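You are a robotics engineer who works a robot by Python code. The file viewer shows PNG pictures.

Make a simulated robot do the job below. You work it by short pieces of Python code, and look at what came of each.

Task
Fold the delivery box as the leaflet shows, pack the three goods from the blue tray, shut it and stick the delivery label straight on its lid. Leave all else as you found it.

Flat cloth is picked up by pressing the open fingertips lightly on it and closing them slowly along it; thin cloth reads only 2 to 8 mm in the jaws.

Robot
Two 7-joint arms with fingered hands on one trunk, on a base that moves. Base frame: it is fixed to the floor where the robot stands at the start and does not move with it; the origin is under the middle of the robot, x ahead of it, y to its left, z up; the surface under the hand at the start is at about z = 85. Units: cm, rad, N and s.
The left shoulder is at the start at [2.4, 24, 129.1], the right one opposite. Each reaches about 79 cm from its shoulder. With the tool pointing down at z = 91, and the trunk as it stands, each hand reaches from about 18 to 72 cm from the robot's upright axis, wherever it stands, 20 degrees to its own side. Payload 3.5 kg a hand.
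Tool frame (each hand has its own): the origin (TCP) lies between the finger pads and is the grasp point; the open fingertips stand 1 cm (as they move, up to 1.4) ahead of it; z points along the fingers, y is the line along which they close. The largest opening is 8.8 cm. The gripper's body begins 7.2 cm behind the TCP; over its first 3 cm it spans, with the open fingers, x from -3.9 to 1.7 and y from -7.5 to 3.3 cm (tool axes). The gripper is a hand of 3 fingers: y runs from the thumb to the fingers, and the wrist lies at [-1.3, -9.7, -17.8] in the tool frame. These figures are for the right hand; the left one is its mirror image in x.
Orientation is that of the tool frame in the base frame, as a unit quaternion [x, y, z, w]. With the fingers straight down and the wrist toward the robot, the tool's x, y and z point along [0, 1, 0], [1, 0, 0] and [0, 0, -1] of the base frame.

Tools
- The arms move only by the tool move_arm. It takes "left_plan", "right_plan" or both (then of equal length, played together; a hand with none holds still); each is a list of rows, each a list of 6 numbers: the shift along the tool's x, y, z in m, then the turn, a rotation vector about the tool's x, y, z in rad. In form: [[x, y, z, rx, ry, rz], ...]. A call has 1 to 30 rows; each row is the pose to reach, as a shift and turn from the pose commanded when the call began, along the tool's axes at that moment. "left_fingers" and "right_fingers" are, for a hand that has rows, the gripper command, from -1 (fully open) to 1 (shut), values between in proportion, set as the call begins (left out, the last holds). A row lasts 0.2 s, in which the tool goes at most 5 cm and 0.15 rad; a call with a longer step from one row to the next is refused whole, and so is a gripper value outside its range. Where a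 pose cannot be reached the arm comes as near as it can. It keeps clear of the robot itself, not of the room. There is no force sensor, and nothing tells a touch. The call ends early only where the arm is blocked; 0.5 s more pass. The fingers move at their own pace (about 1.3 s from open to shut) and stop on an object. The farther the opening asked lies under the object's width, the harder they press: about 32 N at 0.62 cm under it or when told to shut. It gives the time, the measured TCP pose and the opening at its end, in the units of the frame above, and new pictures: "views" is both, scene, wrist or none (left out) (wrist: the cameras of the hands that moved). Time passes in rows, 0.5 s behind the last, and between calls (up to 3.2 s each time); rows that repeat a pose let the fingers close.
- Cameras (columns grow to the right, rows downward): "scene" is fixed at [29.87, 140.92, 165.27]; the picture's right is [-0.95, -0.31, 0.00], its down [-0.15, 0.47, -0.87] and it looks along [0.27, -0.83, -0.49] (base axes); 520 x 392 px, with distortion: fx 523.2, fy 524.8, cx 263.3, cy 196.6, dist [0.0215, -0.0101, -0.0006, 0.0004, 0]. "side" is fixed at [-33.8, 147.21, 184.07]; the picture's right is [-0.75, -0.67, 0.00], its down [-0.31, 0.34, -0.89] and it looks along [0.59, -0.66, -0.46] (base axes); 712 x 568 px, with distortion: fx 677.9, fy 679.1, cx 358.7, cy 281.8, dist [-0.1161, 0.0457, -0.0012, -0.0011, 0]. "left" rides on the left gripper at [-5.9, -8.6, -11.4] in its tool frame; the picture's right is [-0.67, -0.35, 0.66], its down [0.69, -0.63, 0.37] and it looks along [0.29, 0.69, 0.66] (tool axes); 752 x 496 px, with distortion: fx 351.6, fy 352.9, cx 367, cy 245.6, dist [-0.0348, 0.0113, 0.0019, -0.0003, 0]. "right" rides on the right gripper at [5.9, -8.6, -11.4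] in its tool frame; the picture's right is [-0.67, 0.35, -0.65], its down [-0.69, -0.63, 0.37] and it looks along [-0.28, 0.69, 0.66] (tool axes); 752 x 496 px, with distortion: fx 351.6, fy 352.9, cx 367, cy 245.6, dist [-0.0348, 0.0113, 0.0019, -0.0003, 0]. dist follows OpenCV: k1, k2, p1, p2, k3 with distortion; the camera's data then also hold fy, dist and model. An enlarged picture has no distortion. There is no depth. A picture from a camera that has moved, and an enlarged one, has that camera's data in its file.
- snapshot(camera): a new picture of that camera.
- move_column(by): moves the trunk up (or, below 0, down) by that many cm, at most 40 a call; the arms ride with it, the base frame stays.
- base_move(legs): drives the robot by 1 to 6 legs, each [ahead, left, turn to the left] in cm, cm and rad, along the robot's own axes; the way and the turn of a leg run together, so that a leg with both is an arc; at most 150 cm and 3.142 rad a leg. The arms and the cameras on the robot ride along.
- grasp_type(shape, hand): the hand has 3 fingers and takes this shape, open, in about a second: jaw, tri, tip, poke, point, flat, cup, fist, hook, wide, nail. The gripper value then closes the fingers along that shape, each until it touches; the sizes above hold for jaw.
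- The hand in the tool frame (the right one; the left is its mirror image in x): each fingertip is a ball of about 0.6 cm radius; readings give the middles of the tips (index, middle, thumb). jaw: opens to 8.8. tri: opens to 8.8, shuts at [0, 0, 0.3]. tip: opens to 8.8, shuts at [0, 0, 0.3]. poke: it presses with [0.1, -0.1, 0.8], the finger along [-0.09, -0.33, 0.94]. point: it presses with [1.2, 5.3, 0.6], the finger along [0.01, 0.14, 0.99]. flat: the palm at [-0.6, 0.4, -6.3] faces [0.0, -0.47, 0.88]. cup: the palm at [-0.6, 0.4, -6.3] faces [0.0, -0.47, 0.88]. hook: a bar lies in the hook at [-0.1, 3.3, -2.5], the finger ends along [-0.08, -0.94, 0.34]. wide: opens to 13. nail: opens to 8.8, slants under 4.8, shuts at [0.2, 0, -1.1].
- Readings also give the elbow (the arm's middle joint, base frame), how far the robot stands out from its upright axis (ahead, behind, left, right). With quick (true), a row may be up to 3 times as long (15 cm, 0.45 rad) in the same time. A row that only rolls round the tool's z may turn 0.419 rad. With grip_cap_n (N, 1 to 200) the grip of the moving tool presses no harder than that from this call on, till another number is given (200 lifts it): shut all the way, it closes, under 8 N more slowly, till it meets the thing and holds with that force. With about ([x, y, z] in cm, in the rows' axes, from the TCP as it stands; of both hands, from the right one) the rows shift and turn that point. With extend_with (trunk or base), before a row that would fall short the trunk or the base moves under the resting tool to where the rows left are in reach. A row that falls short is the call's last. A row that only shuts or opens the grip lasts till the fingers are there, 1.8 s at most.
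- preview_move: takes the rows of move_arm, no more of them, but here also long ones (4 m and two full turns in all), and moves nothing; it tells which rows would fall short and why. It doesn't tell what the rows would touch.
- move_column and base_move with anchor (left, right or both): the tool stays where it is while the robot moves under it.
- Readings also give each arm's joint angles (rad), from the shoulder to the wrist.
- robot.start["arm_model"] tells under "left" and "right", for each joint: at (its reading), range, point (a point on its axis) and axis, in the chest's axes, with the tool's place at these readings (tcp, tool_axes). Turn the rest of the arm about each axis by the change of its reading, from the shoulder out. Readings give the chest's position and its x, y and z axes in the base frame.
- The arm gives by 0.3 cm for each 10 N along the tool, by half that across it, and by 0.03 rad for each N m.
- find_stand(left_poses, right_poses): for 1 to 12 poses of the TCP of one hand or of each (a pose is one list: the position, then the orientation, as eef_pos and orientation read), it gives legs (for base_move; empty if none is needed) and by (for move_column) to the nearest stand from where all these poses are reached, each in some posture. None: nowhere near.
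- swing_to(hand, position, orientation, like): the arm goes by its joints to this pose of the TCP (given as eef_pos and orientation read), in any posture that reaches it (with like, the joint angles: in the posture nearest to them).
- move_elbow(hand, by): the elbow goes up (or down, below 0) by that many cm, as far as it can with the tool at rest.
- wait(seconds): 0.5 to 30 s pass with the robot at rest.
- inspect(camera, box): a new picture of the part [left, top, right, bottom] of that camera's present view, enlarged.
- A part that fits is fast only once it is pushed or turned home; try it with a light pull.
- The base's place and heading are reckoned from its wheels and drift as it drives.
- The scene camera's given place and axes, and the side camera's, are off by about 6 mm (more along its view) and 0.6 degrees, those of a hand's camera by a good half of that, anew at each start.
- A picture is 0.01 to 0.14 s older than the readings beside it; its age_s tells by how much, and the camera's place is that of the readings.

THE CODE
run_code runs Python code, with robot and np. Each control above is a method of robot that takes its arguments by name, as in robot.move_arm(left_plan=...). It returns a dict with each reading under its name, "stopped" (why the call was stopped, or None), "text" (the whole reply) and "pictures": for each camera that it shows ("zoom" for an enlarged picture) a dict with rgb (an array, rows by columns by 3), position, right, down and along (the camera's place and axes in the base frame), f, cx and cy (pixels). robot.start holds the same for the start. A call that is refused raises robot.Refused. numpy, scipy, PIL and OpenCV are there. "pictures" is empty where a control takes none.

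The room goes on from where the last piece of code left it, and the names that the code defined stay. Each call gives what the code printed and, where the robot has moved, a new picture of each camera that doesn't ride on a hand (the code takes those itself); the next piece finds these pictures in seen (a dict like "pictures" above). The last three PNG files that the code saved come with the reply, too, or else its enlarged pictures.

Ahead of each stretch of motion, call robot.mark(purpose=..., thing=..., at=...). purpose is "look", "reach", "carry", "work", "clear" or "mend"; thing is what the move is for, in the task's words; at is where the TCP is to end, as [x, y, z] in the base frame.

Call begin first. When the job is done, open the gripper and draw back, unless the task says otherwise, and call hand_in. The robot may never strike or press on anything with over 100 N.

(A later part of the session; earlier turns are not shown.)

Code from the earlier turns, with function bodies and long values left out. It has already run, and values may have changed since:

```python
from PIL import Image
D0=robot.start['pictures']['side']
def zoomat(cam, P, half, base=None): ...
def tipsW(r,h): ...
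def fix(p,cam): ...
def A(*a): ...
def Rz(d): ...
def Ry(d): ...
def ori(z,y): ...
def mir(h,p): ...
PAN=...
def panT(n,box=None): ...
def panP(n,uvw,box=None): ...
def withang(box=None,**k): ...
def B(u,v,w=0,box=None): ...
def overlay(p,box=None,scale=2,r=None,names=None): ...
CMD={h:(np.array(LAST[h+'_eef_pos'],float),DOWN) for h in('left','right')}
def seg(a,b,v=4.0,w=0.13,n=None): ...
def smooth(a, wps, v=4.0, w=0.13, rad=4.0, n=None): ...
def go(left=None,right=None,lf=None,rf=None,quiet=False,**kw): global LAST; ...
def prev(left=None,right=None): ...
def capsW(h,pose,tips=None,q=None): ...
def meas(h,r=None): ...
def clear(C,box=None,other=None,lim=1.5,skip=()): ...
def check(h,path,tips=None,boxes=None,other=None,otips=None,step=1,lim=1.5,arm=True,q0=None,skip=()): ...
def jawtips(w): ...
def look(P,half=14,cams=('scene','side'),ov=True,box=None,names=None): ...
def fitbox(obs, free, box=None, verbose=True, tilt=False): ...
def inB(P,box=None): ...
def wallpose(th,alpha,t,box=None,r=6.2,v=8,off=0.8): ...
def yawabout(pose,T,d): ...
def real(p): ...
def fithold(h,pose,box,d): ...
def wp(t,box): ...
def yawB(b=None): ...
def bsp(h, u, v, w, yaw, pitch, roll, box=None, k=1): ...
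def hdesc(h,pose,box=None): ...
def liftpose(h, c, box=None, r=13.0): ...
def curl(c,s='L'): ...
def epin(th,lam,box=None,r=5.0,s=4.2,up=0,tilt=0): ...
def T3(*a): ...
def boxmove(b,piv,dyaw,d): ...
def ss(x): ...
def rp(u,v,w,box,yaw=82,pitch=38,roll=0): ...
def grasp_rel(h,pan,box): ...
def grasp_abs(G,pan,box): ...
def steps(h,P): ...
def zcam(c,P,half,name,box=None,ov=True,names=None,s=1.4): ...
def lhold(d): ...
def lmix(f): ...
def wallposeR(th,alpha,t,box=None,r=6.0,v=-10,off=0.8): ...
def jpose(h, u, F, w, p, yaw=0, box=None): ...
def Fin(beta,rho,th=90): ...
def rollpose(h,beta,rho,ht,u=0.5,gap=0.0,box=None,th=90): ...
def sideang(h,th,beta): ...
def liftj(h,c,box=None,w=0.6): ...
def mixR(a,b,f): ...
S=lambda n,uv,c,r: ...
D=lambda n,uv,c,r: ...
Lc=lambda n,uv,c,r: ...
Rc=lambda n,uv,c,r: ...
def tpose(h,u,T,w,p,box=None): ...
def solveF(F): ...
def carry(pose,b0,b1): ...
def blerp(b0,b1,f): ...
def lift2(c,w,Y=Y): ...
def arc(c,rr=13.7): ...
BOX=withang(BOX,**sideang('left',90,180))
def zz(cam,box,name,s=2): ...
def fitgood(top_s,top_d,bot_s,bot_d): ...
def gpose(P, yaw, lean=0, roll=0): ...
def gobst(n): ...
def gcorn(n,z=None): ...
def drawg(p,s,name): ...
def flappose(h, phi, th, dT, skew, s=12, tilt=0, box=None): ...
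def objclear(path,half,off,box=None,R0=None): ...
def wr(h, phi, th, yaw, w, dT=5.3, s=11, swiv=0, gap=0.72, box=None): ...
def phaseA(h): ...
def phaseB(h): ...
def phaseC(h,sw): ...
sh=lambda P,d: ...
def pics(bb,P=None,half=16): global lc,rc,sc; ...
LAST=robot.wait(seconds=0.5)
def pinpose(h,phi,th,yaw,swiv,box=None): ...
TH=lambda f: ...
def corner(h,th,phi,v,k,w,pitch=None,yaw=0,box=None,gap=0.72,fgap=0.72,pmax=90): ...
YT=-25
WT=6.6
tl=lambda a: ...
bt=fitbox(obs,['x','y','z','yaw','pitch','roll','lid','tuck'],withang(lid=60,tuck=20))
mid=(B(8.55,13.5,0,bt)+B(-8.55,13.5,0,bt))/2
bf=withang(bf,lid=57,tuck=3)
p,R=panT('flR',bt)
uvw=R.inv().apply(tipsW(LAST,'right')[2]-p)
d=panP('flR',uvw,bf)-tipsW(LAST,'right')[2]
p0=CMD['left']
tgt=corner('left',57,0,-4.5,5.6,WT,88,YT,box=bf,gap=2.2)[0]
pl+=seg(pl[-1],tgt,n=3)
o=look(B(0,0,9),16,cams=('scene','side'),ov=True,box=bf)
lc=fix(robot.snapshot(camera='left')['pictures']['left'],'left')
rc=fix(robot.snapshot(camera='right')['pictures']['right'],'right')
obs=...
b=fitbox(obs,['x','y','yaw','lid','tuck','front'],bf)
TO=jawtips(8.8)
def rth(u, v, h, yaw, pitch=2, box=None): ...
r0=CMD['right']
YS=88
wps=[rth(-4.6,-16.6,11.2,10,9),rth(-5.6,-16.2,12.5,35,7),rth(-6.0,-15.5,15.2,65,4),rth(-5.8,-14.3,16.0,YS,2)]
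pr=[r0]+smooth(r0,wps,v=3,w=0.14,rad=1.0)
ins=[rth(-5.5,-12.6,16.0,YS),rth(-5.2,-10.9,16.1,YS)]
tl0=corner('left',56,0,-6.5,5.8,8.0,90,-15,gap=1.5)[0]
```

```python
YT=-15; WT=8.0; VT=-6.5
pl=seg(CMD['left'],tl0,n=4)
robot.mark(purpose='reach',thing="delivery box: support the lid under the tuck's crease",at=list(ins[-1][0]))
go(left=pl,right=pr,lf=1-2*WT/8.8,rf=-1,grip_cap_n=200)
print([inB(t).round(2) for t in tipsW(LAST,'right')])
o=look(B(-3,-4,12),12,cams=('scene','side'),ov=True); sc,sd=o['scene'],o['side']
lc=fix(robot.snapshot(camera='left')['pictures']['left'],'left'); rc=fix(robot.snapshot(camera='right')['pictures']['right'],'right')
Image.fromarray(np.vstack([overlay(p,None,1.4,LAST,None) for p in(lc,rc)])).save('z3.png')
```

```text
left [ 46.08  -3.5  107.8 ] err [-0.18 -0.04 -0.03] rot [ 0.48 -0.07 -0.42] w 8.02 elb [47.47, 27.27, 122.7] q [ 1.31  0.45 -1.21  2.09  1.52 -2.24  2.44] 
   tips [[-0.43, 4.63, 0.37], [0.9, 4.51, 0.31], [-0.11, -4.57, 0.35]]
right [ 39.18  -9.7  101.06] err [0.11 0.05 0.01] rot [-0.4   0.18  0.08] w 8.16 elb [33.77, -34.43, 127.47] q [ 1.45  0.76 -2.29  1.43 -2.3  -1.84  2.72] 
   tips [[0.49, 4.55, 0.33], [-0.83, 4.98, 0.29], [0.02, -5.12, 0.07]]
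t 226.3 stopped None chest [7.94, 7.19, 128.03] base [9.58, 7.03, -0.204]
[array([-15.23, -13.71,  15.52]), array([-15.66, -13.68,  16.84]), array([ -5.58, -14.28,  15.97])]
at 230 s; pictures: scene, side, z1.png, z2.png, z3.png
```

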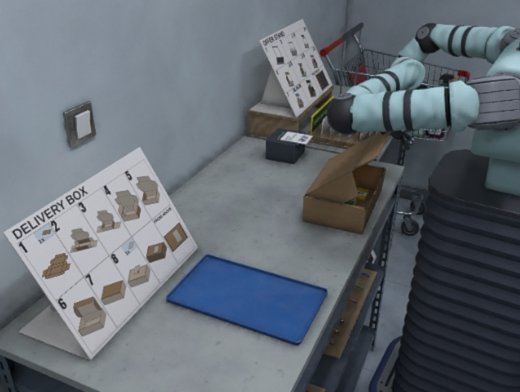

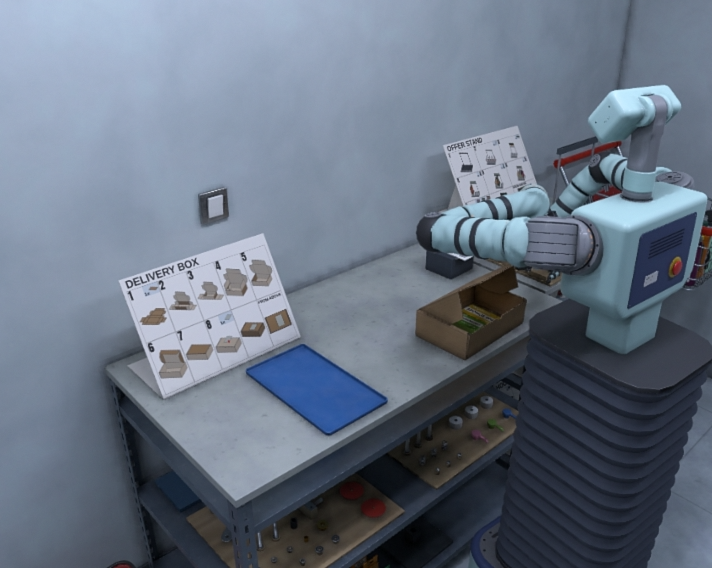

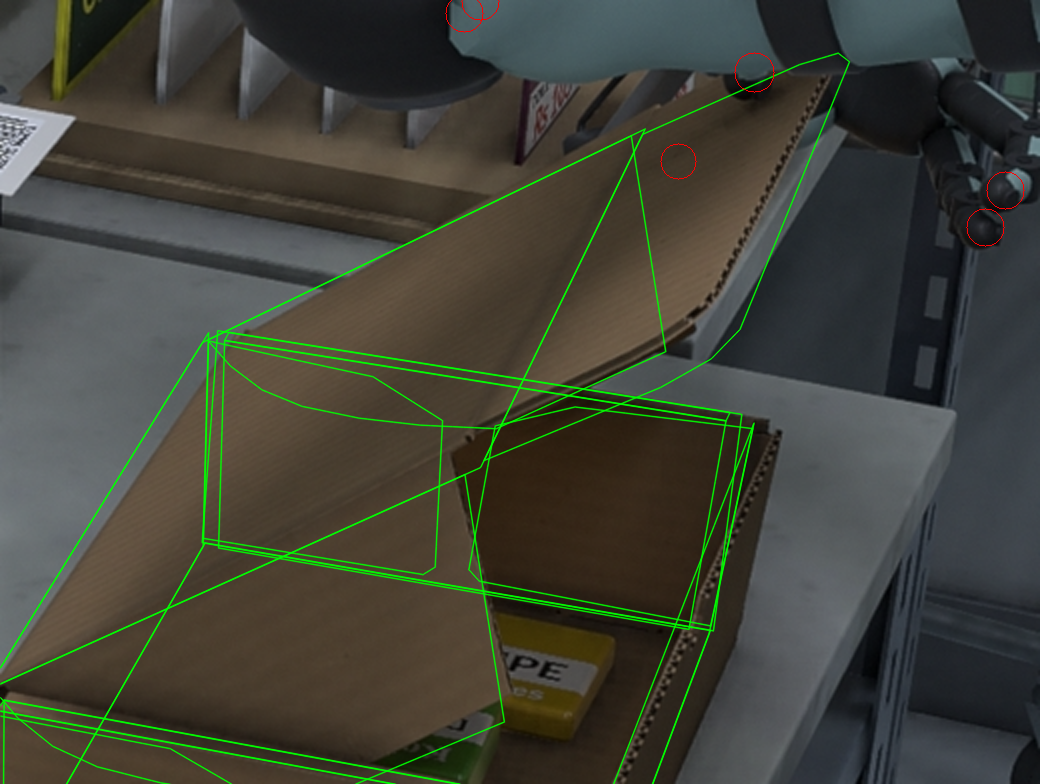

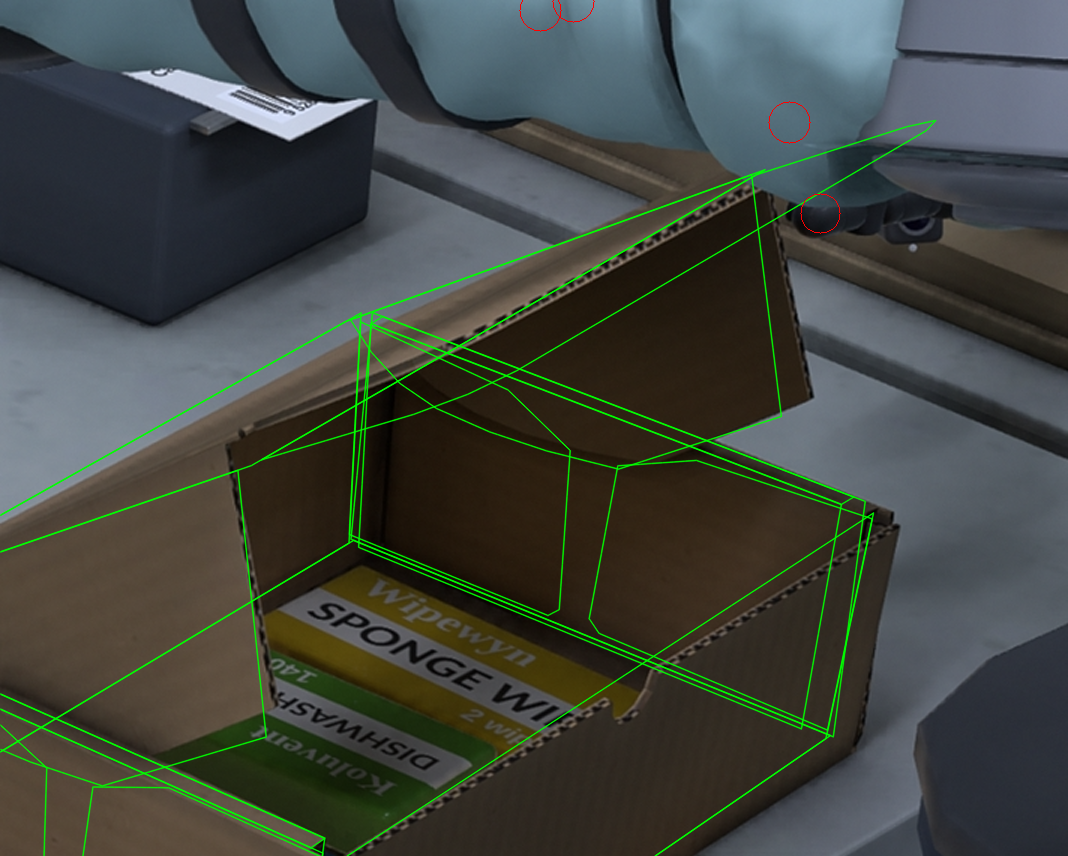

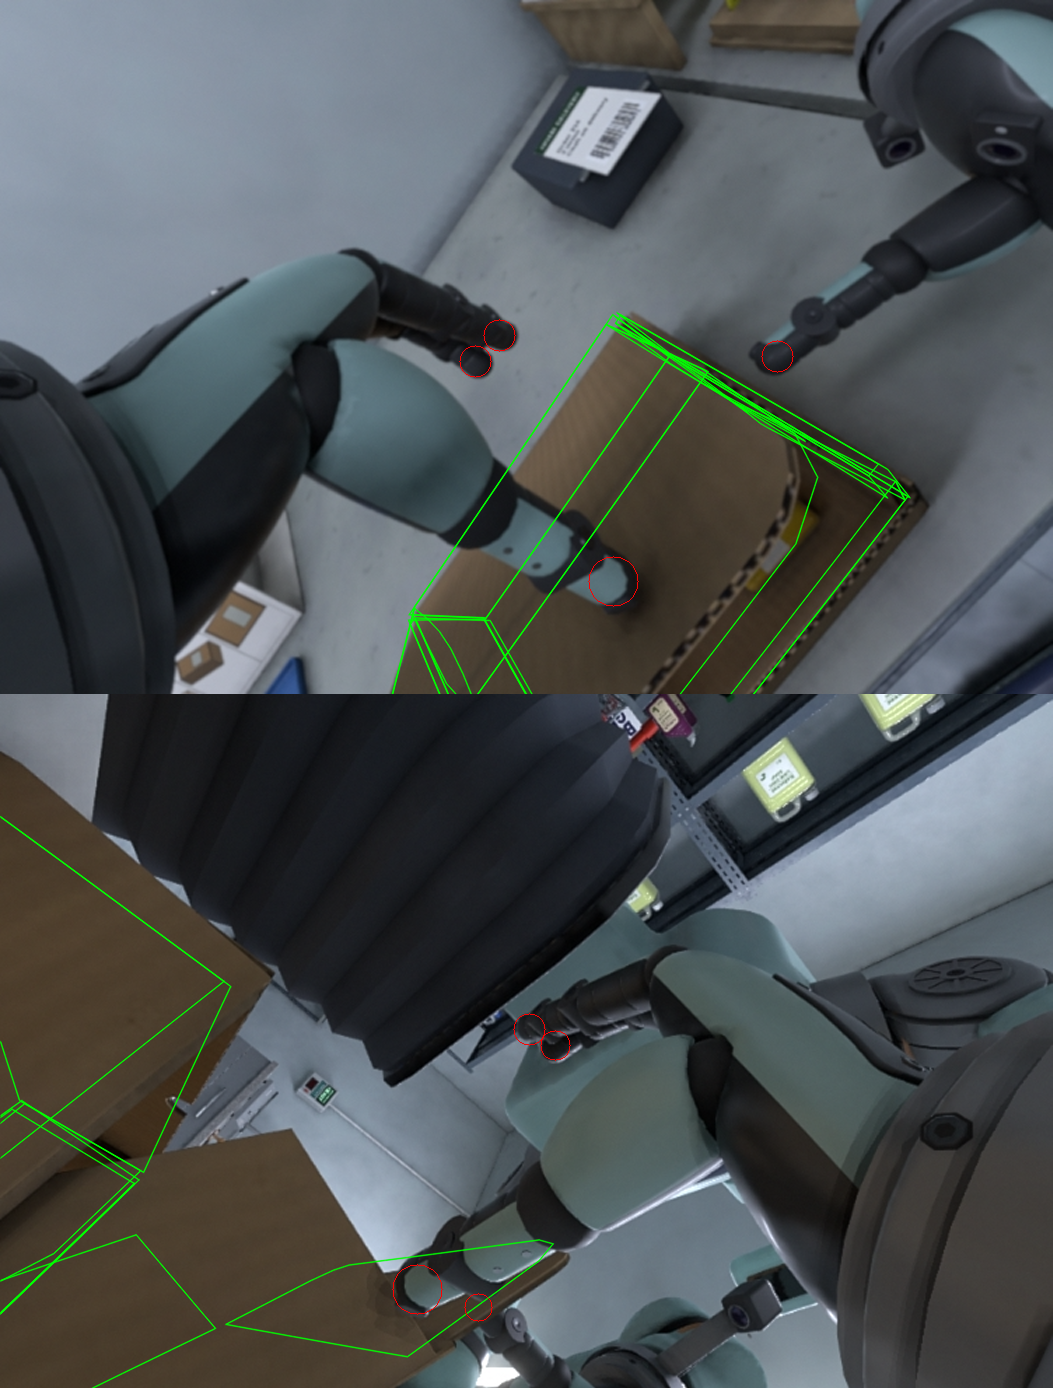

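```python
obs=[S('front',(-16.4,-13.25),779,431),S('lid',(33.2,12.45),468,438),S('flL',(30,19.4),514,692),S('lid',(33.2,-12.45),656,104),
 D('flR',(30,-19.4),811,398),D('front',(-16.4,-13.25),899,527),D('floor',(-8.55,-13.5),858,745),D('lid',(33.2,12.45),242,433),D('flL',(30,19.4),274,706),D('floor',(8.55,-12.8),384,537),D('tuck',(40.6,10),480,333),
 Rc('flR',(30,-19.4),290,1129-694),Lc('front',(-16.4,-13.25),928,503)]
b=fitbox(obs,['x','y','yaw','lid','tuck'],BOX); BOX.update(b)
print([inB(t).round(2) for t in tipsW(LAST,'right')])
for n,h in(('lid','right'),('tuck','left')):
    p,R=panT(n); print(h,R.inv().apply(tipsW(LAST,h)[2]-p).round(2))
sd=fix(zoomat('side',B(-4,-12,14),7,fix(D0,'side')),'side'); Image.fromarray(overlay(sd,None,1.5,LAST,None)).save('z1.png')
p=zcam('left',B(-4.5,-12.5,16.5),5,'z2.png'); p=zcam('right',B(-4.5,-12.5,15),5,'z3.png')
```

```text
p [49.72  3.89 85.05] ypr [-4.08  0.    0.  ] {'front': np.float64(86.0), 'back': 87.5, 'beL': 92, 'lid': np.float64(53.2), 'beR': np.float64(93.8), 'tuck': np.float64(2.8), 'feL': np.float64(90.6), 'feR': np.float64(94.8), 'outL': 90, 'topL': 90.0, 'inL': 90.0, 'outR': 90, 'topR': 90.0, 'inR': 90.0, 'flL': 87, 'flR': 89} 
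res [ 0.28 -0.04 -0.05 -0.09 -0.2  -0.03  0.18  0.01  0.03 -0.03  0.16 -0.01  0.1   0.14 -0.05 -0.1  -0.15 -0.03 -0.14  0.52  0.45 -0.2  -0.45  0.1  -0.2  -0.1 ]
[array([-14.1 , -14.01,  15.52]), array([-14.52, -14.  ,  16.84]), array([ -4.43, -14.22,  15.97])]
right [ 31.89 -14.22   2.24]
left [38.37 -6.68 -1.  ]
at 235 s; pictures: z1.png, z2.png, z3.png
```

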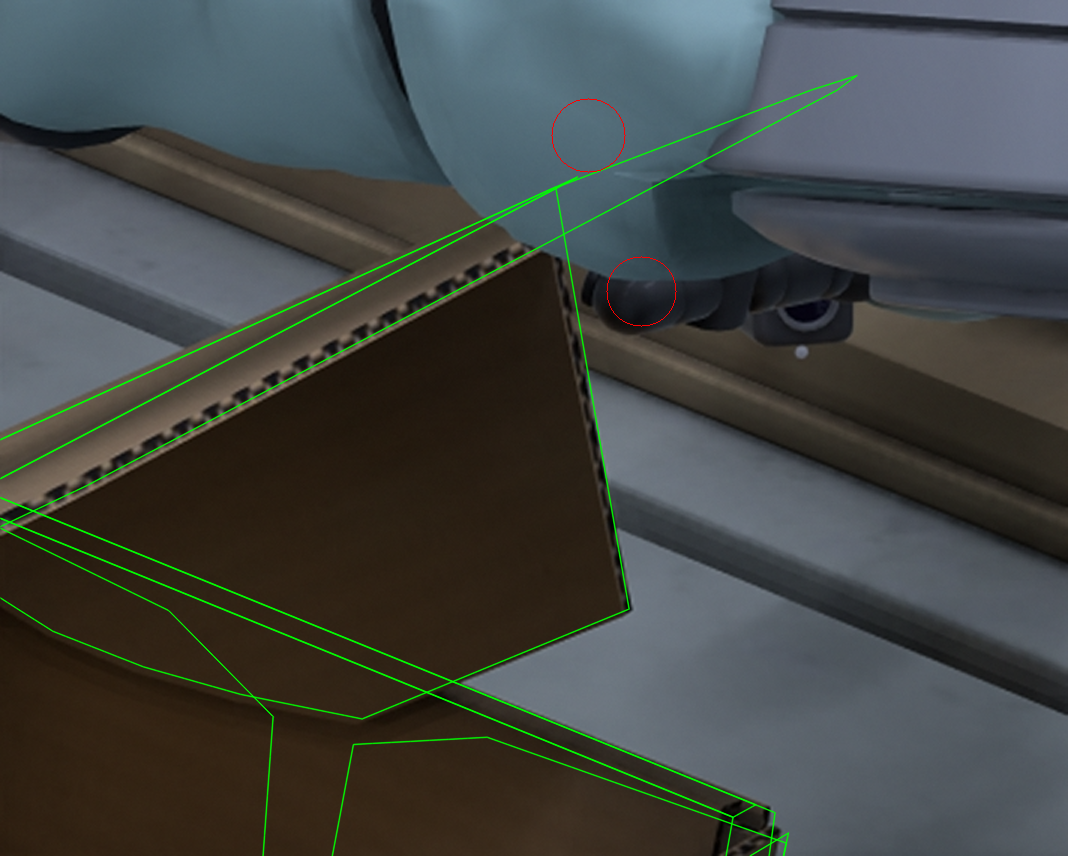

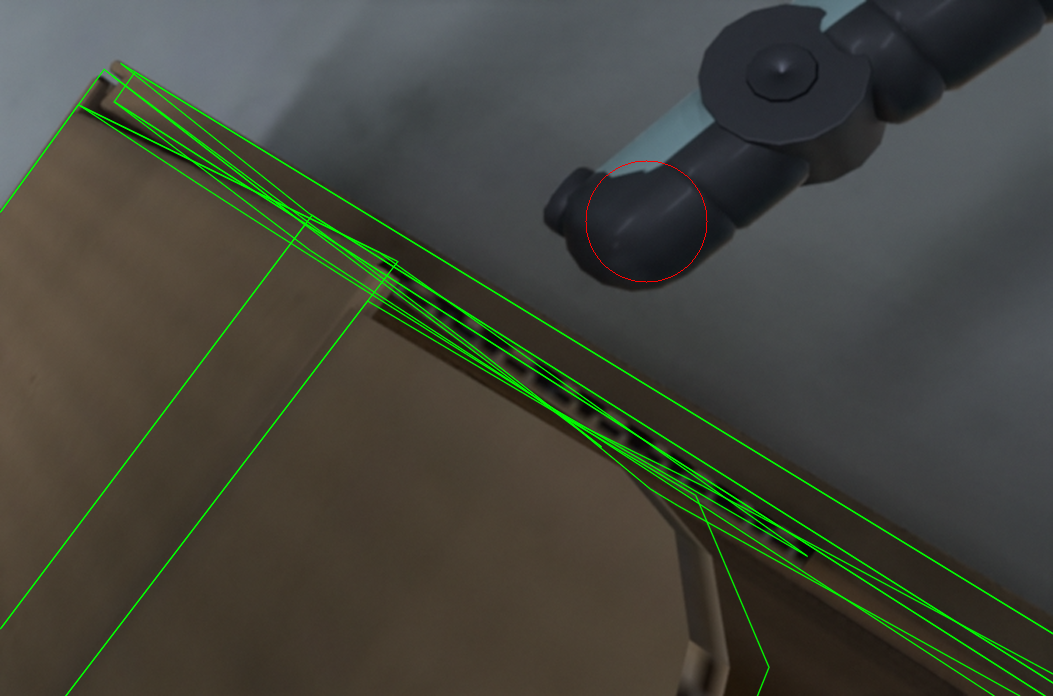

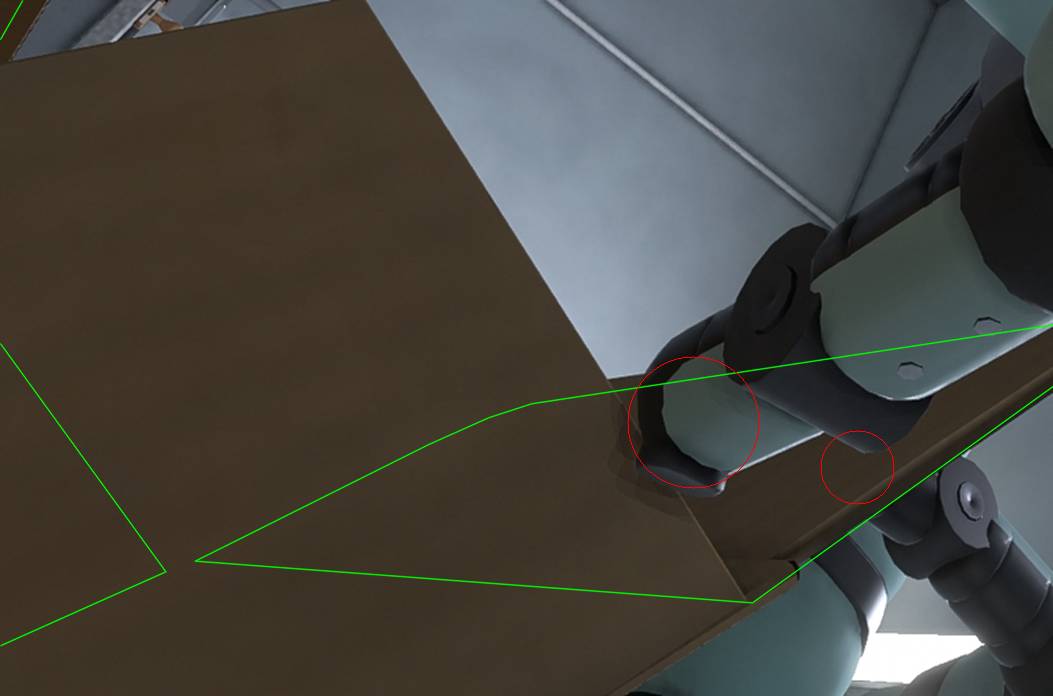

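```python
BOX['ang']['tuck']=0.5; TH0=BOX['ang']['lid']; TO[2]=A(0.02,-5.05,0.08); YS=90
sup=inB(panP('lid',[33.05,-11.1,0.8])); print(sup)
pr=[rth(-5.5,-14.0,16.7,YS),rth(-5.3,-12.4,16.9,YS),rth(-5.0,-11.1,17.1,YS),rth(*sup,YS)]
check('right',pr,TO,arm=False)
VT=-7.0
g0=corner('left',TH0,0,VT,5.9,WT,90,YT,gap=0.9)[0]
pl=seg(CMD['left'],g0,n=4); 
FT_=[corner('left',TH0,ph,VT,5.9,WT,90,YT,gap=0.8)[0] for ph in(9,18,27,36)]
print(steps('left',pl+FT_),steps('right',pr),g0[0]-CMD['left'][0])
robot.mark(purpose='reach',thing="delivery box: support the lid under the tuck's crease",at=list(pr[-1][0]))
go(left=pl,right=pr,quiet=True)
p,R=panT('lid'); print(R.inv().apply(tipsW(LAST,'right')[2]-p).round(2))
sd=fix(zoomat('side',B(-2,-4,11),13,fix(D0,'side')),'side'); Image.fromarray(overlay(sd,None,1.5,LAST,None)).save('z1.png')
p=zcam('left',B(-4.5,-12.5,16.5),5,'z2.png'); p=zcam('right',B(-4.5,-12.5,16),5,'z3.png')
```

```text
[ -4.41 -11.1   17.82]
0 [ 38.2  -9.4 101.8] flR:1.2(thumb2)
1 [ 38.5  -7.8 102. ] lid:1.3(thumb2) tuck:1.4(thumb2) flR:0.4(thumb2)
2 [ 38.9  -6.5 102.2] lid:1.0(thumb2) tuck:1.0(thumb2) flR:0.5(thumb2)
3 [ 39.5  -6.6 102.9] lid:0.0(thumb2) tuck:0.1(thumb2) flR:0.2(thumb2)
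(np.float64(1.0341465979526239), np.float64(0.009173626230524572)) (np.float64(1.6248076809271872), np.float64(0.0017879198822112383)) [-0.66 -0.57  0.44]
[ 32.72 -11.19   0.82]
at 241 s; pictures: scene, side, z1.png, z2.png, z3.png
```

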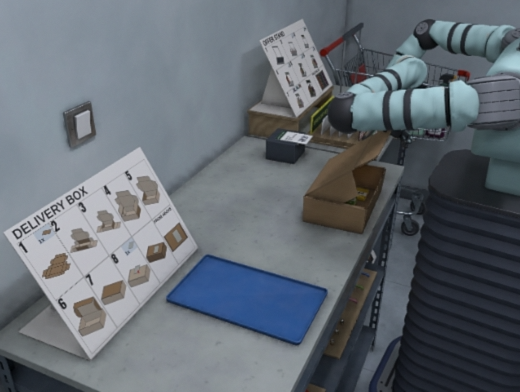

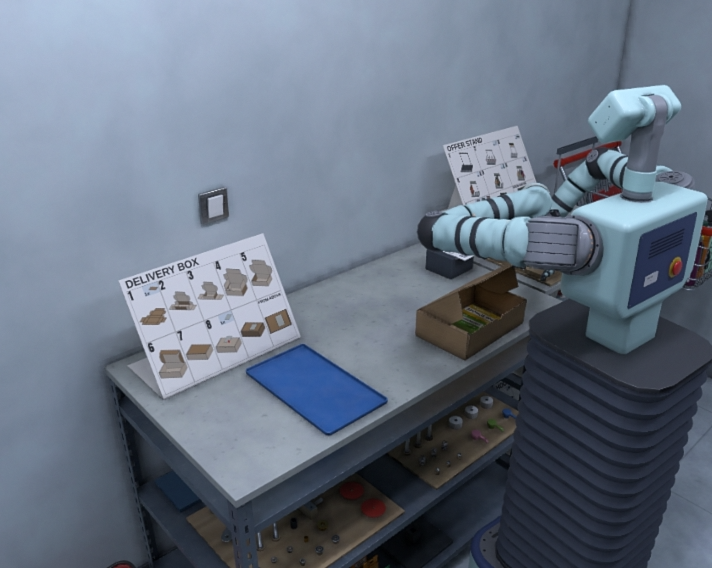

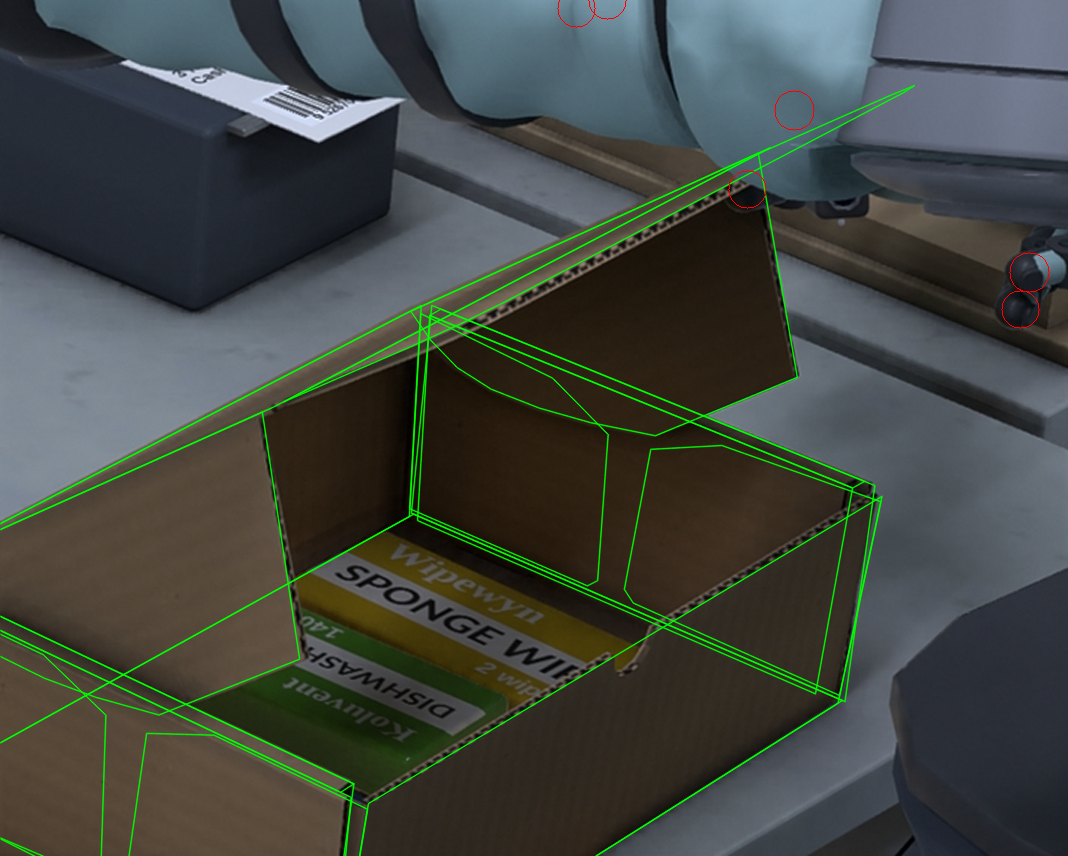

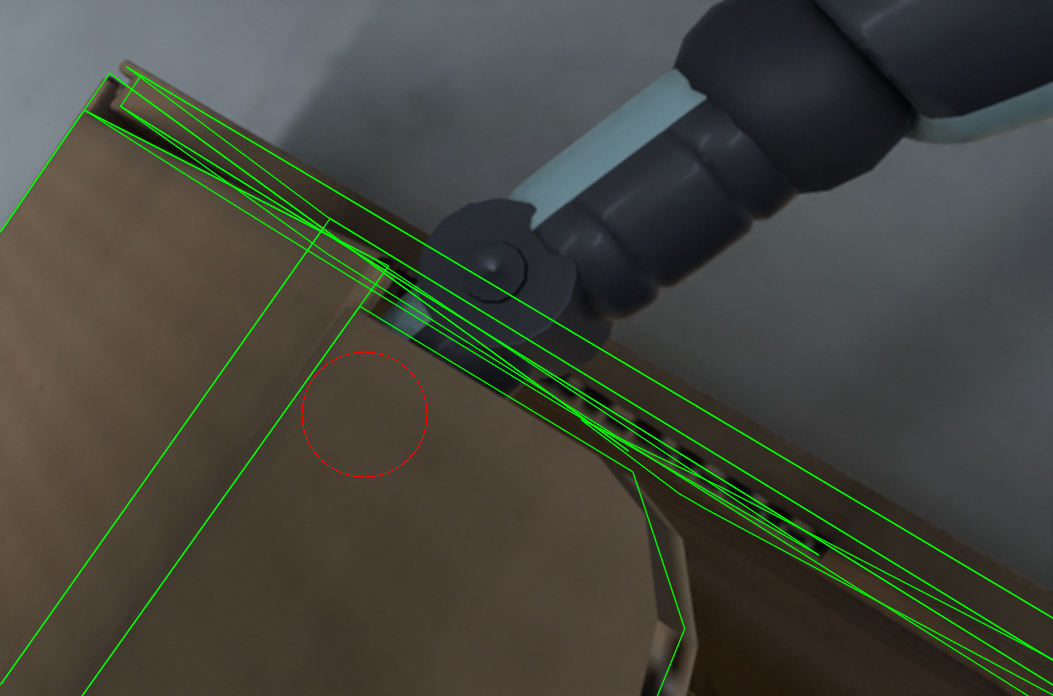

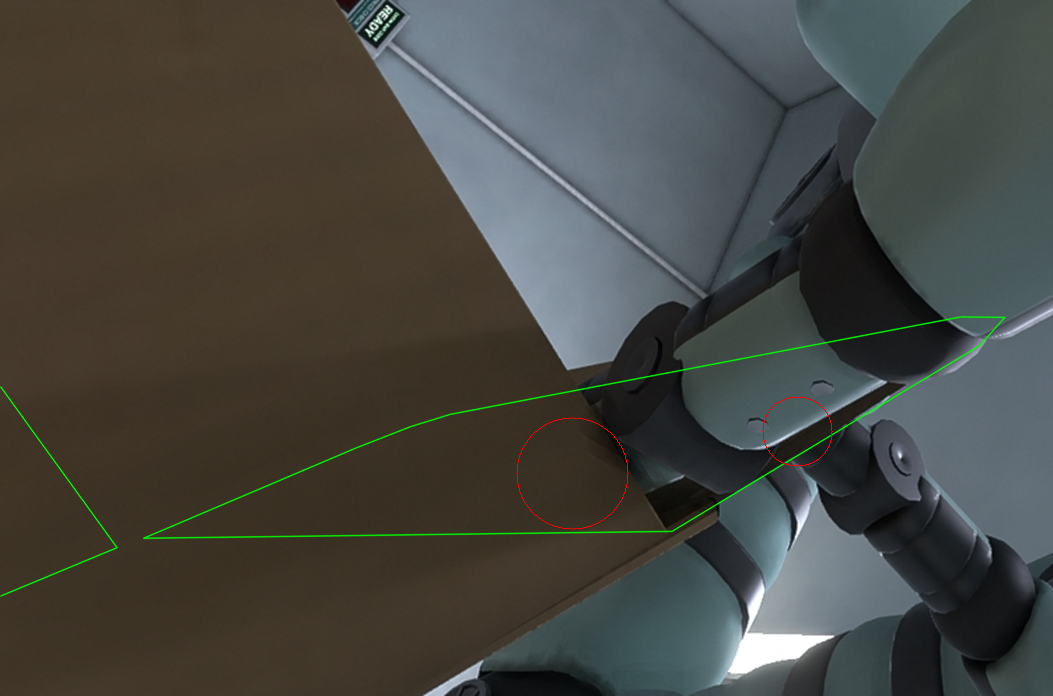

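```python
robot.mark(purpose='work',thing="delivery box: fold the lid's tuck flap",at=list(FT_[-1][0]))
go(left=FT_)
bb=withang(tuck=36)
def pics2(bb,P=None,half=14):
    global sc,sd,lc,rc
    o=look(B(-1,0,10) if P is None else P,half,cams=('scene','side'),ov=True,box=bb); sc,sd=o['scene'],o['side']
    lc=fix(robot.snapshot(camera='left')['pictures']['left'],'left'); rc=fix(robot.snapshot(camera='right')['pictures']['right'],'right')
    Image.fromarray(np.vstack([overlay(p,bb,1.4,LAST,None) for p in(lc,rc)])).save('z3.png')
pics2(bb)
```

```text
left [ 43.82  -4.08 104.97] err [ 0.07 -0.18 -0.  ] rot [ 0.37  0.27 -0.13] w 8.05 elb [46.99, 26.37, 120.22] q [ 1.26  0.4  -1.26  2.11  1.45 -2.24  2.46] 
   tips [[-0.43, 4.63, 0.37], [0.9, 4.51, 0.31], [-0.09, -4.74, 0.2]]
right [ 39.58  -6.47 102.63] err [ 0.09  0.12 -0.26] rot [-0.38  0.86 -0.06] w 7.89 elb [33.97, -33.4, 128.4] q [ 1.5   0.73 -2.27  1.5  -2.29 -1.75  2.71] 
   tips [[0.5, 4.82, 0.31], [-0.83, 4.98, 0.29], [0.49, -4.78, 0.09]]
t 242.6 stopped None chest [7.93, 7.2, 128.04] base [9.58, 7.03, -0.204]
at 246 s; pictures: scene, side, z1.png, z2.png, z3.png
```

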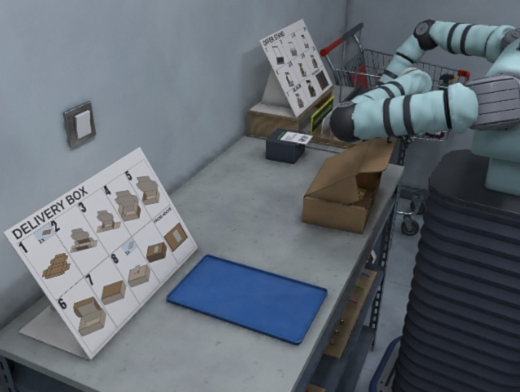

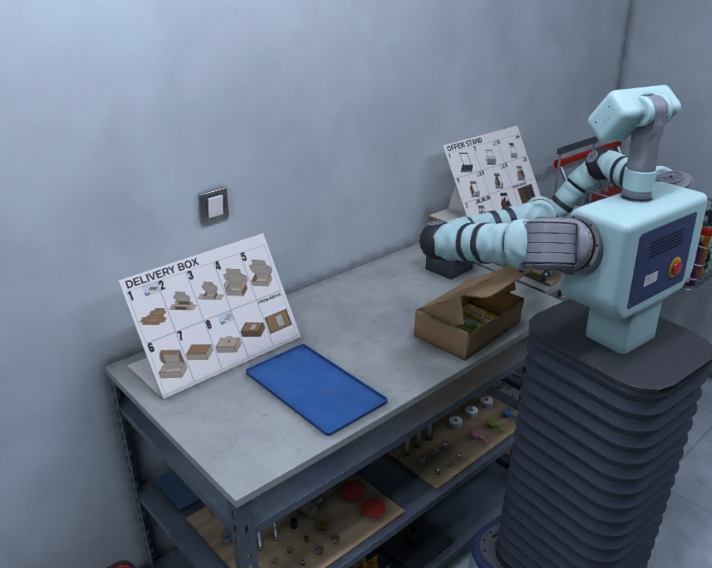

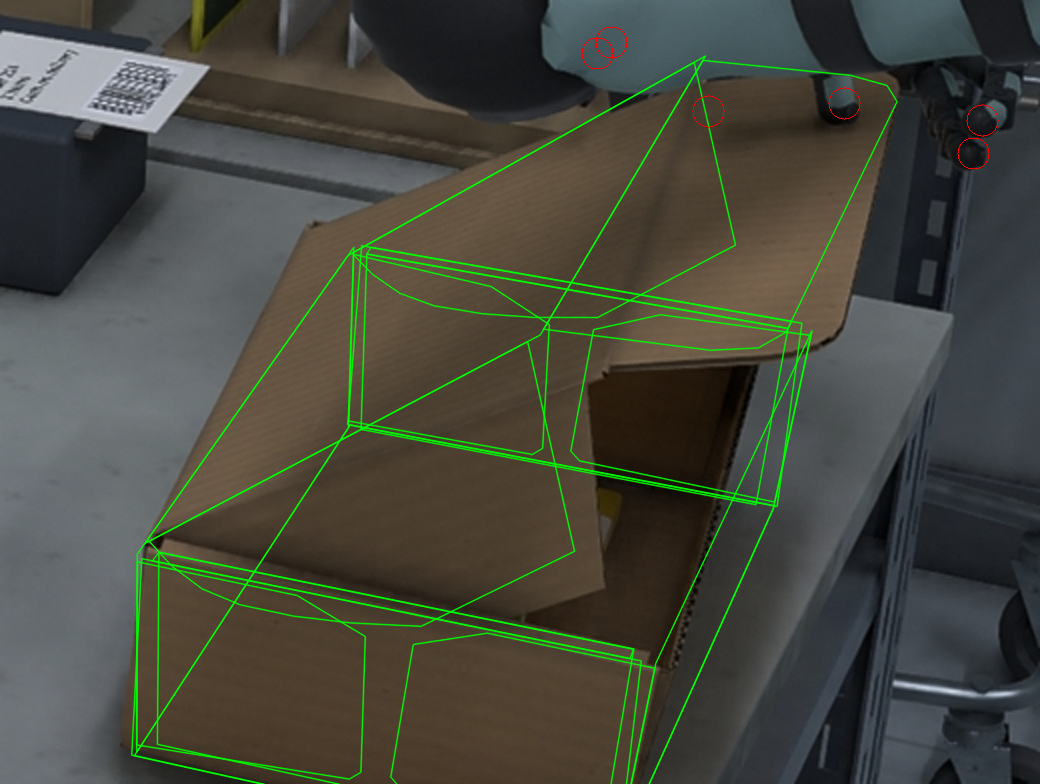

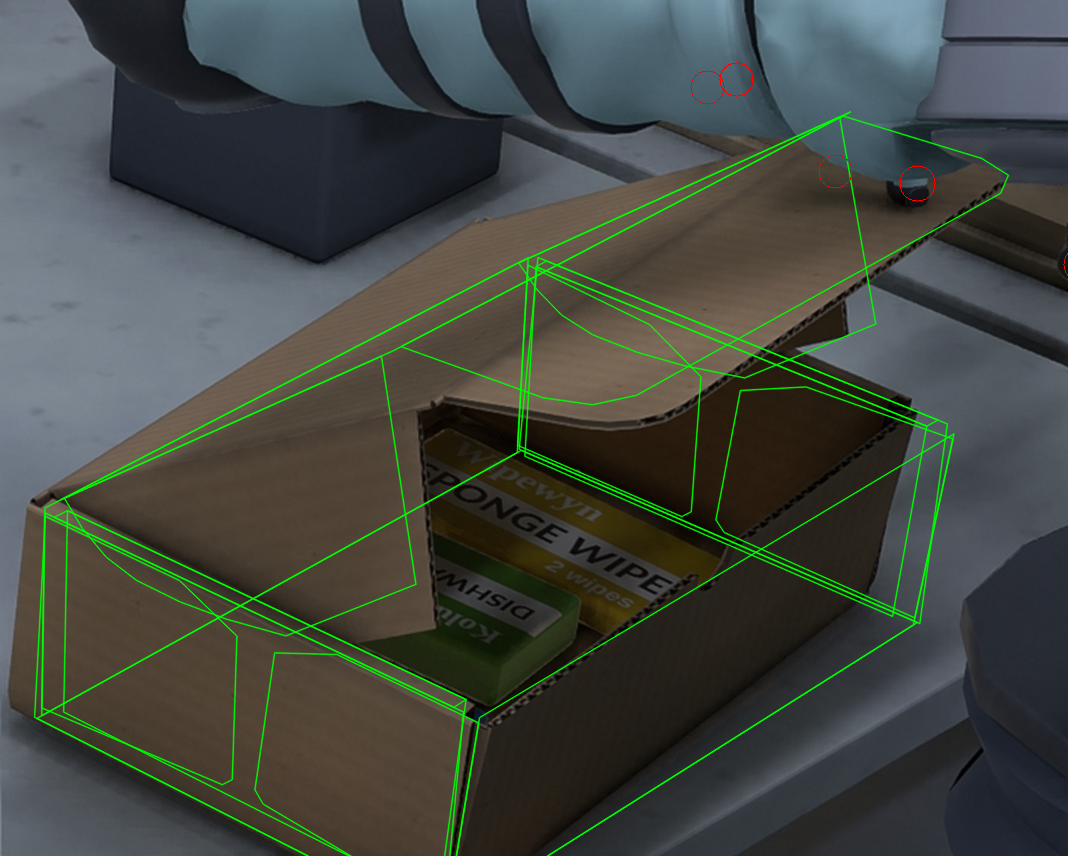

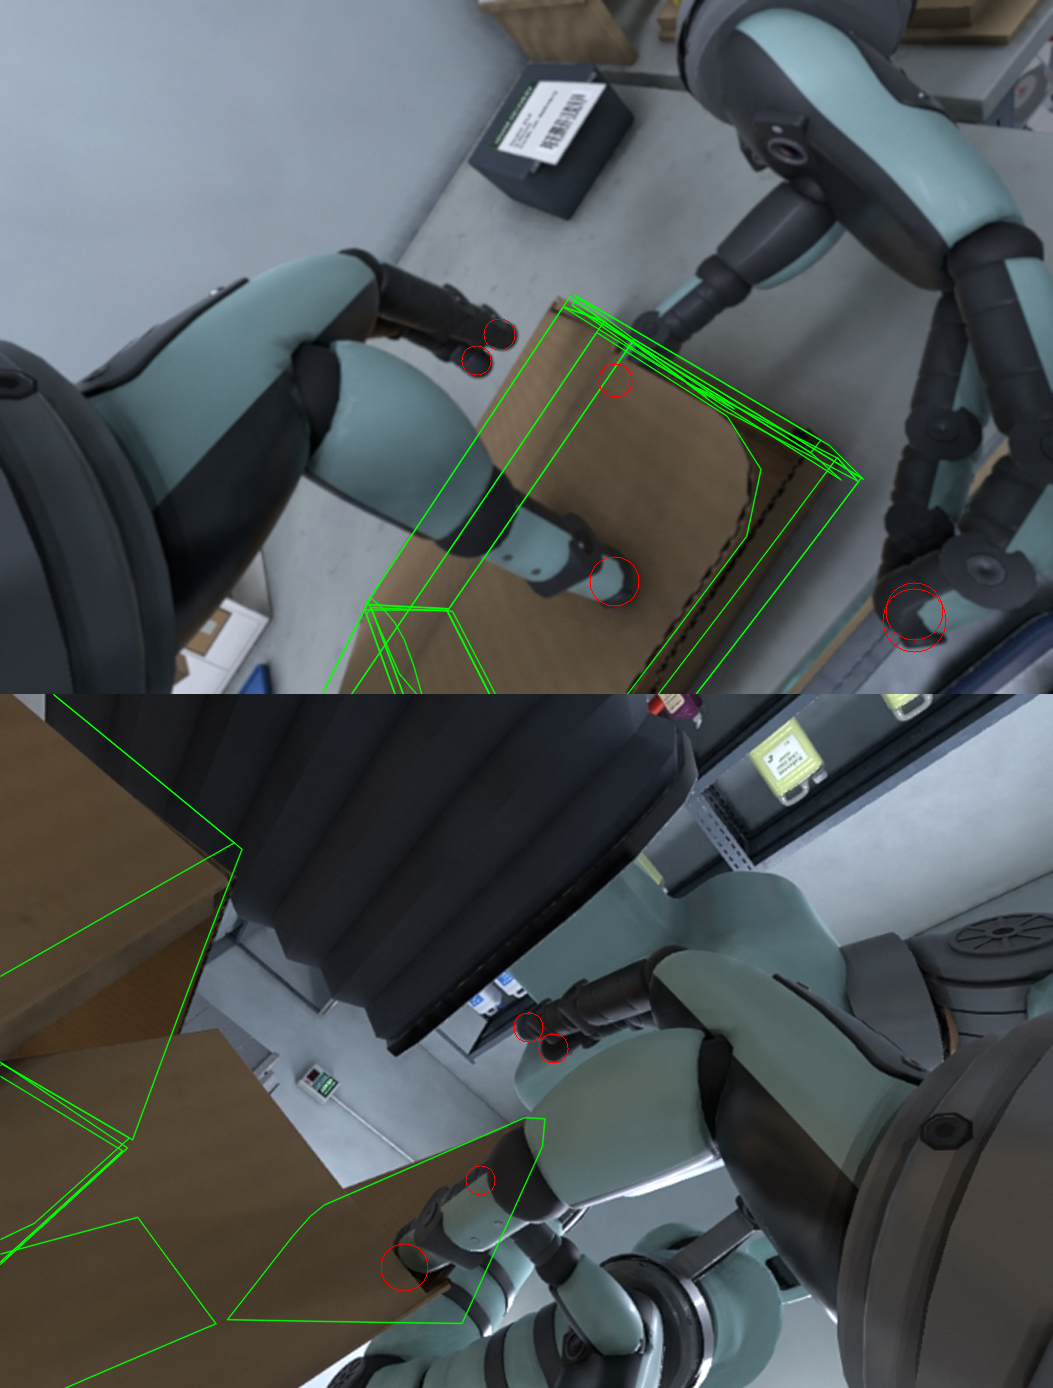

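```python
obs=[S('lid',(33.2,12.45),606,375),S('flL',(30,19.4),604,588),S('outL',(8.65,21.45),146,547),S('floor',(8.55,13.5),121,745),S('tuck',(40.6,10),845,325),S('lid',(16.5,-12.45),305,228),S('outL',(-8.65,21.45),658,665),
 D('outL',(8.65,21.45),31,502),D('floor',(8.55,13.5),10,706),D('lid',(33.2,12.45),440,401),D('flL',(30,19.4),437,630),D('flR',(30,-19.4),848,335),D('front',(-16.4,-13.25),915,412),D('floor',(-8.55,-13.5),868,592),D('tuck',(40.6,10),695,399),D('front',(-16.4,13.25),490,725),
 Rc('flR',(30,-19.4),219,1028-694)]
bt=fitbox(obs,['x','y','z','yaw','pitch','roll','lid','tuck'],withang(lid=60,tuck=20))
for n,h in(('lid','right'),('tuck','left')):
    p,R=panT(n,bt); print(h,R.inv().apply(tipsW(LAST,h)[2]-p).round(2))
print([B(u,v,0,bt).round(2) for u,v in((8.55,13.5),(-8.55,13.5),(-8.55,-13.5),(8.55,-13.5))])
Image.fromarray(overlay(sd,bt,1.5,LAST,None)).save('z1.png'); Image.fromarray(overlay(sc,bt,2,LAST,None)).save('z2.png')
```

```text
p [50.62  4.63 85.94] ypr [ 0.2  -4.47 -0.67] {'front': np.float64(86.0), 'back': 87.5, 'beL': 92, 'lid': np.float64(57.9), 'beR': np.float64(93.8), 'tuck': np.float64(16.3), 'feL': np.float64(90.6), 'feR': np.float64(94.8), 'outL': 90, 'topL': 90.0, 'inL': 90.0, 'outR': 90, 'topR': 90.0, 'inR': 90.0, 'flL': 87, 'flR': 89} 
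res [-0.12  0.01 -0.13  0.02  0.22 -0.    0.25 -0.1   0.02  0.02  0.28 -0.07  0.12  0.04  0.19 -0.06  0.17 -0.21 -0.08  0.08 -0.13 -0.06 -0.09  0.09  0.16  0.09
  0.03  0.09 -0.21  0.    0.14  0.06 -0.51  0.61]
right [ 32.8  -11.54   0.93]
left [38.61 -7.42 -0.5 ]
[array([59.11, 18.16, 86.45]), array([42.06, 18.09, 85.12]), array([42.13, -8.9 , 85.43]), array([59.18, -8.84, 86.77])]
at 246 s; pictures: z1.png, z2.png
```

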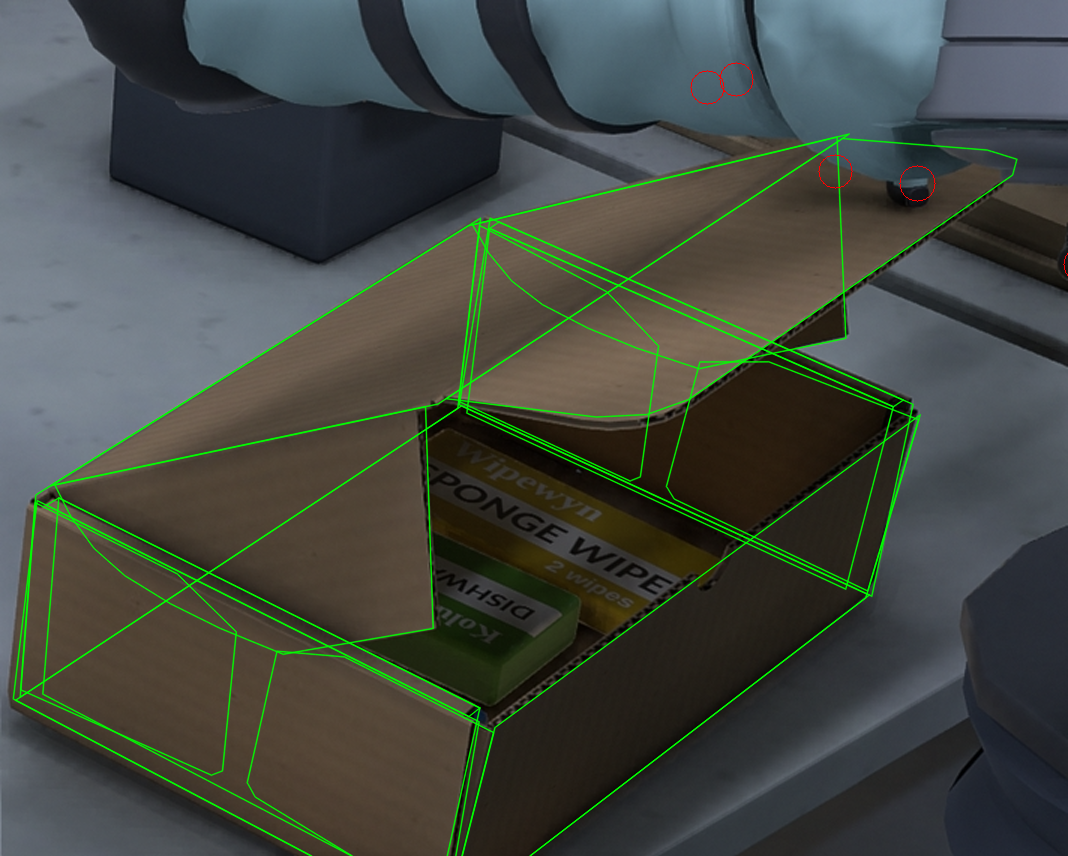

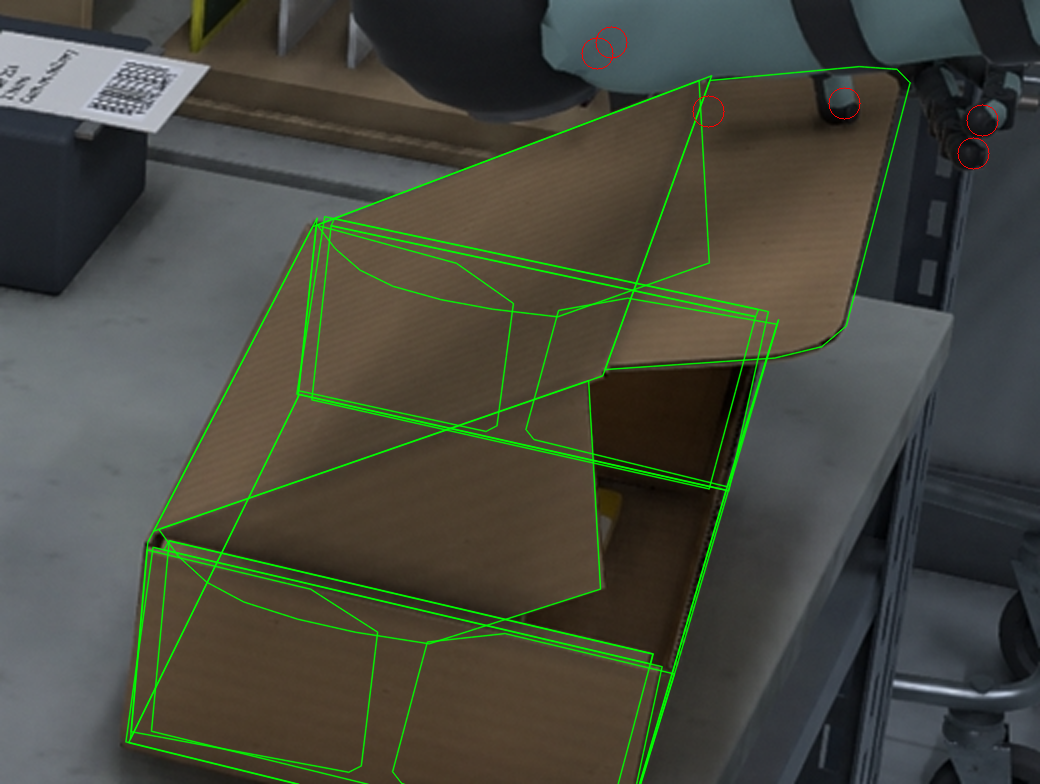

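```python
b2=dict(bt); b2['R']=Rz(0.0); fe=(B(-8.55,13.5,0,bt)+B(-8.55,-13.5,0,bt))/2; b2['p']=np.r_[fe[0]+8.45,fe[1],85.05]
TR=tipsW(LAST,'right')[2]
for th in np.arange(62,45,-0.1):
    p,R=panT('lid',withang(b2,lid=th)); x=R.inv().apply(TR-p)
    if x[2]>=0.85: break
print(b2['p'],th,x); b2=withang(b2,lid=th); TH0=th
VT=-7.6; WT=8.7; YT=-17
P=[]
for ph in(20,28,36,45,55,65,75,90,103):
    g,b=corner('left',TH0,ph,VT,5.4,WT,None,YT,box=b2,gap=0.7,fgap=0.55,pmax=130); P.append(g); p,R=panT('lid',b)
    print(ph,b['pitch'],g[0].round(1),[R.inv().apply(g[0]+g[1].apply(t)-p).round(1) for t in mir('left',jawtips(WT))[:2]],clear(capsW('left',g,jawtips(WT)),b,capsW('right',meas('right')),lim=1))
print(tipsW(LAST,'left')[2],P[0][0]+P[0][1].apply(mir('left',jawtips(WT))[2]))
r=prev(left=P)
```

```text
[50.55  4.6  85.05] 58.69999999999995 [ 34.1  -11.34   0.86]
20 112.25 [ 45.   -4.5 102.7] [array([ 29.4, -11. ,  -0.6]), array([28.9, -9.6, -0.6])] lid:-0.1(index3) tuck:-0.1(thumb2) flR:0.9(index3) hand:3.7(index3/thumb2)
28 107.75 [ 44.9  -4.5 102.3] [array([ 29.3, -11. ,  -0.6]), array([28.9, -9.6, -0.7])] lid:-0.1(index3) tuck:-0.1(thumb2) flR:0.9(index3) hand:3.7(index3/thumb2)
36 103.25 [ 44.8  -4.5 101.9] [array([ 29.2, -11. ,  -0.6]), array([28.8, -9.6, -0.7])] lid:-0.1(index3) tuck:-0.1(thumb2) flR:0.9(index3) hand:3.8(index3/thumb2)
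45 98.5 [ 44.9  -4.5 101.5] [array([ 29. , -11. ,  -0.6]), array([28.6, -9.6, -0.7])] lid:-0.1(index3) tuck:-0.1(thumb2) flR:0.9(index3) hand:3.8(thumb1/thumb2)
55 93.75 [ 45.   -4.5 100.9] [array([ 28.8, -11. ,  -0.6]), array([28.3, -9.6, -0.8])] lid:-0.1(index3) tuck:-0.1(thumb2) flR:0.9(index3) hand:3.3(thumb1/thumb2)
65 89.5 [ 45.3  -4.5 100.4] [array([ 28.4, -11. ,  -0.6]), array([28. , -9.6, -0.8])] lid:-0.1(index3) tuck:-0.1(thumb2) flR:0.9(index3) hand:2.9(thumb1/thumb2)
75 86.25 [45.8 -4.5 99.8] [array([ 27.8, -11. ,  -0.6]), array([27.4, -9.6, -0.8])] lid:-0.1(index3) tuck:-0.1(thumb2) flR:0.9(index3) hand:2.4(thumb1/thumb2)
90 83.5 [46.7 -4.5 99. ] [array([ 26.7, -11. ,  -0.6]), array([26.4, -9.6, -0.8])] lid:-0.1(index3) tuck:-0.1(thumb2) flR:0.9(index3) hand:1.8(thumb1/thumb2)
103 83.25 [47.7 -4.5 98.3] [array([ 25.5, -11. ,  -0.6]), array([25.2, -9.6, -0.8])] lid:-0.1(index3) tuck:-0.1(thumb2) flR:0.9(index3) hand:1.3(thumb1/thumb2)
[ 39.31  -2.6  104.8 ] [ 40.49  -3.   104.25]
every row is in reach
left fingertips at the last pose, as now bent (base frame): [[51.9, -6.3, 98.5], [52.2, -4.9, 98.5], [43.5, -3.1, 97.6]]
at 248 s; pictures: scene, side
```

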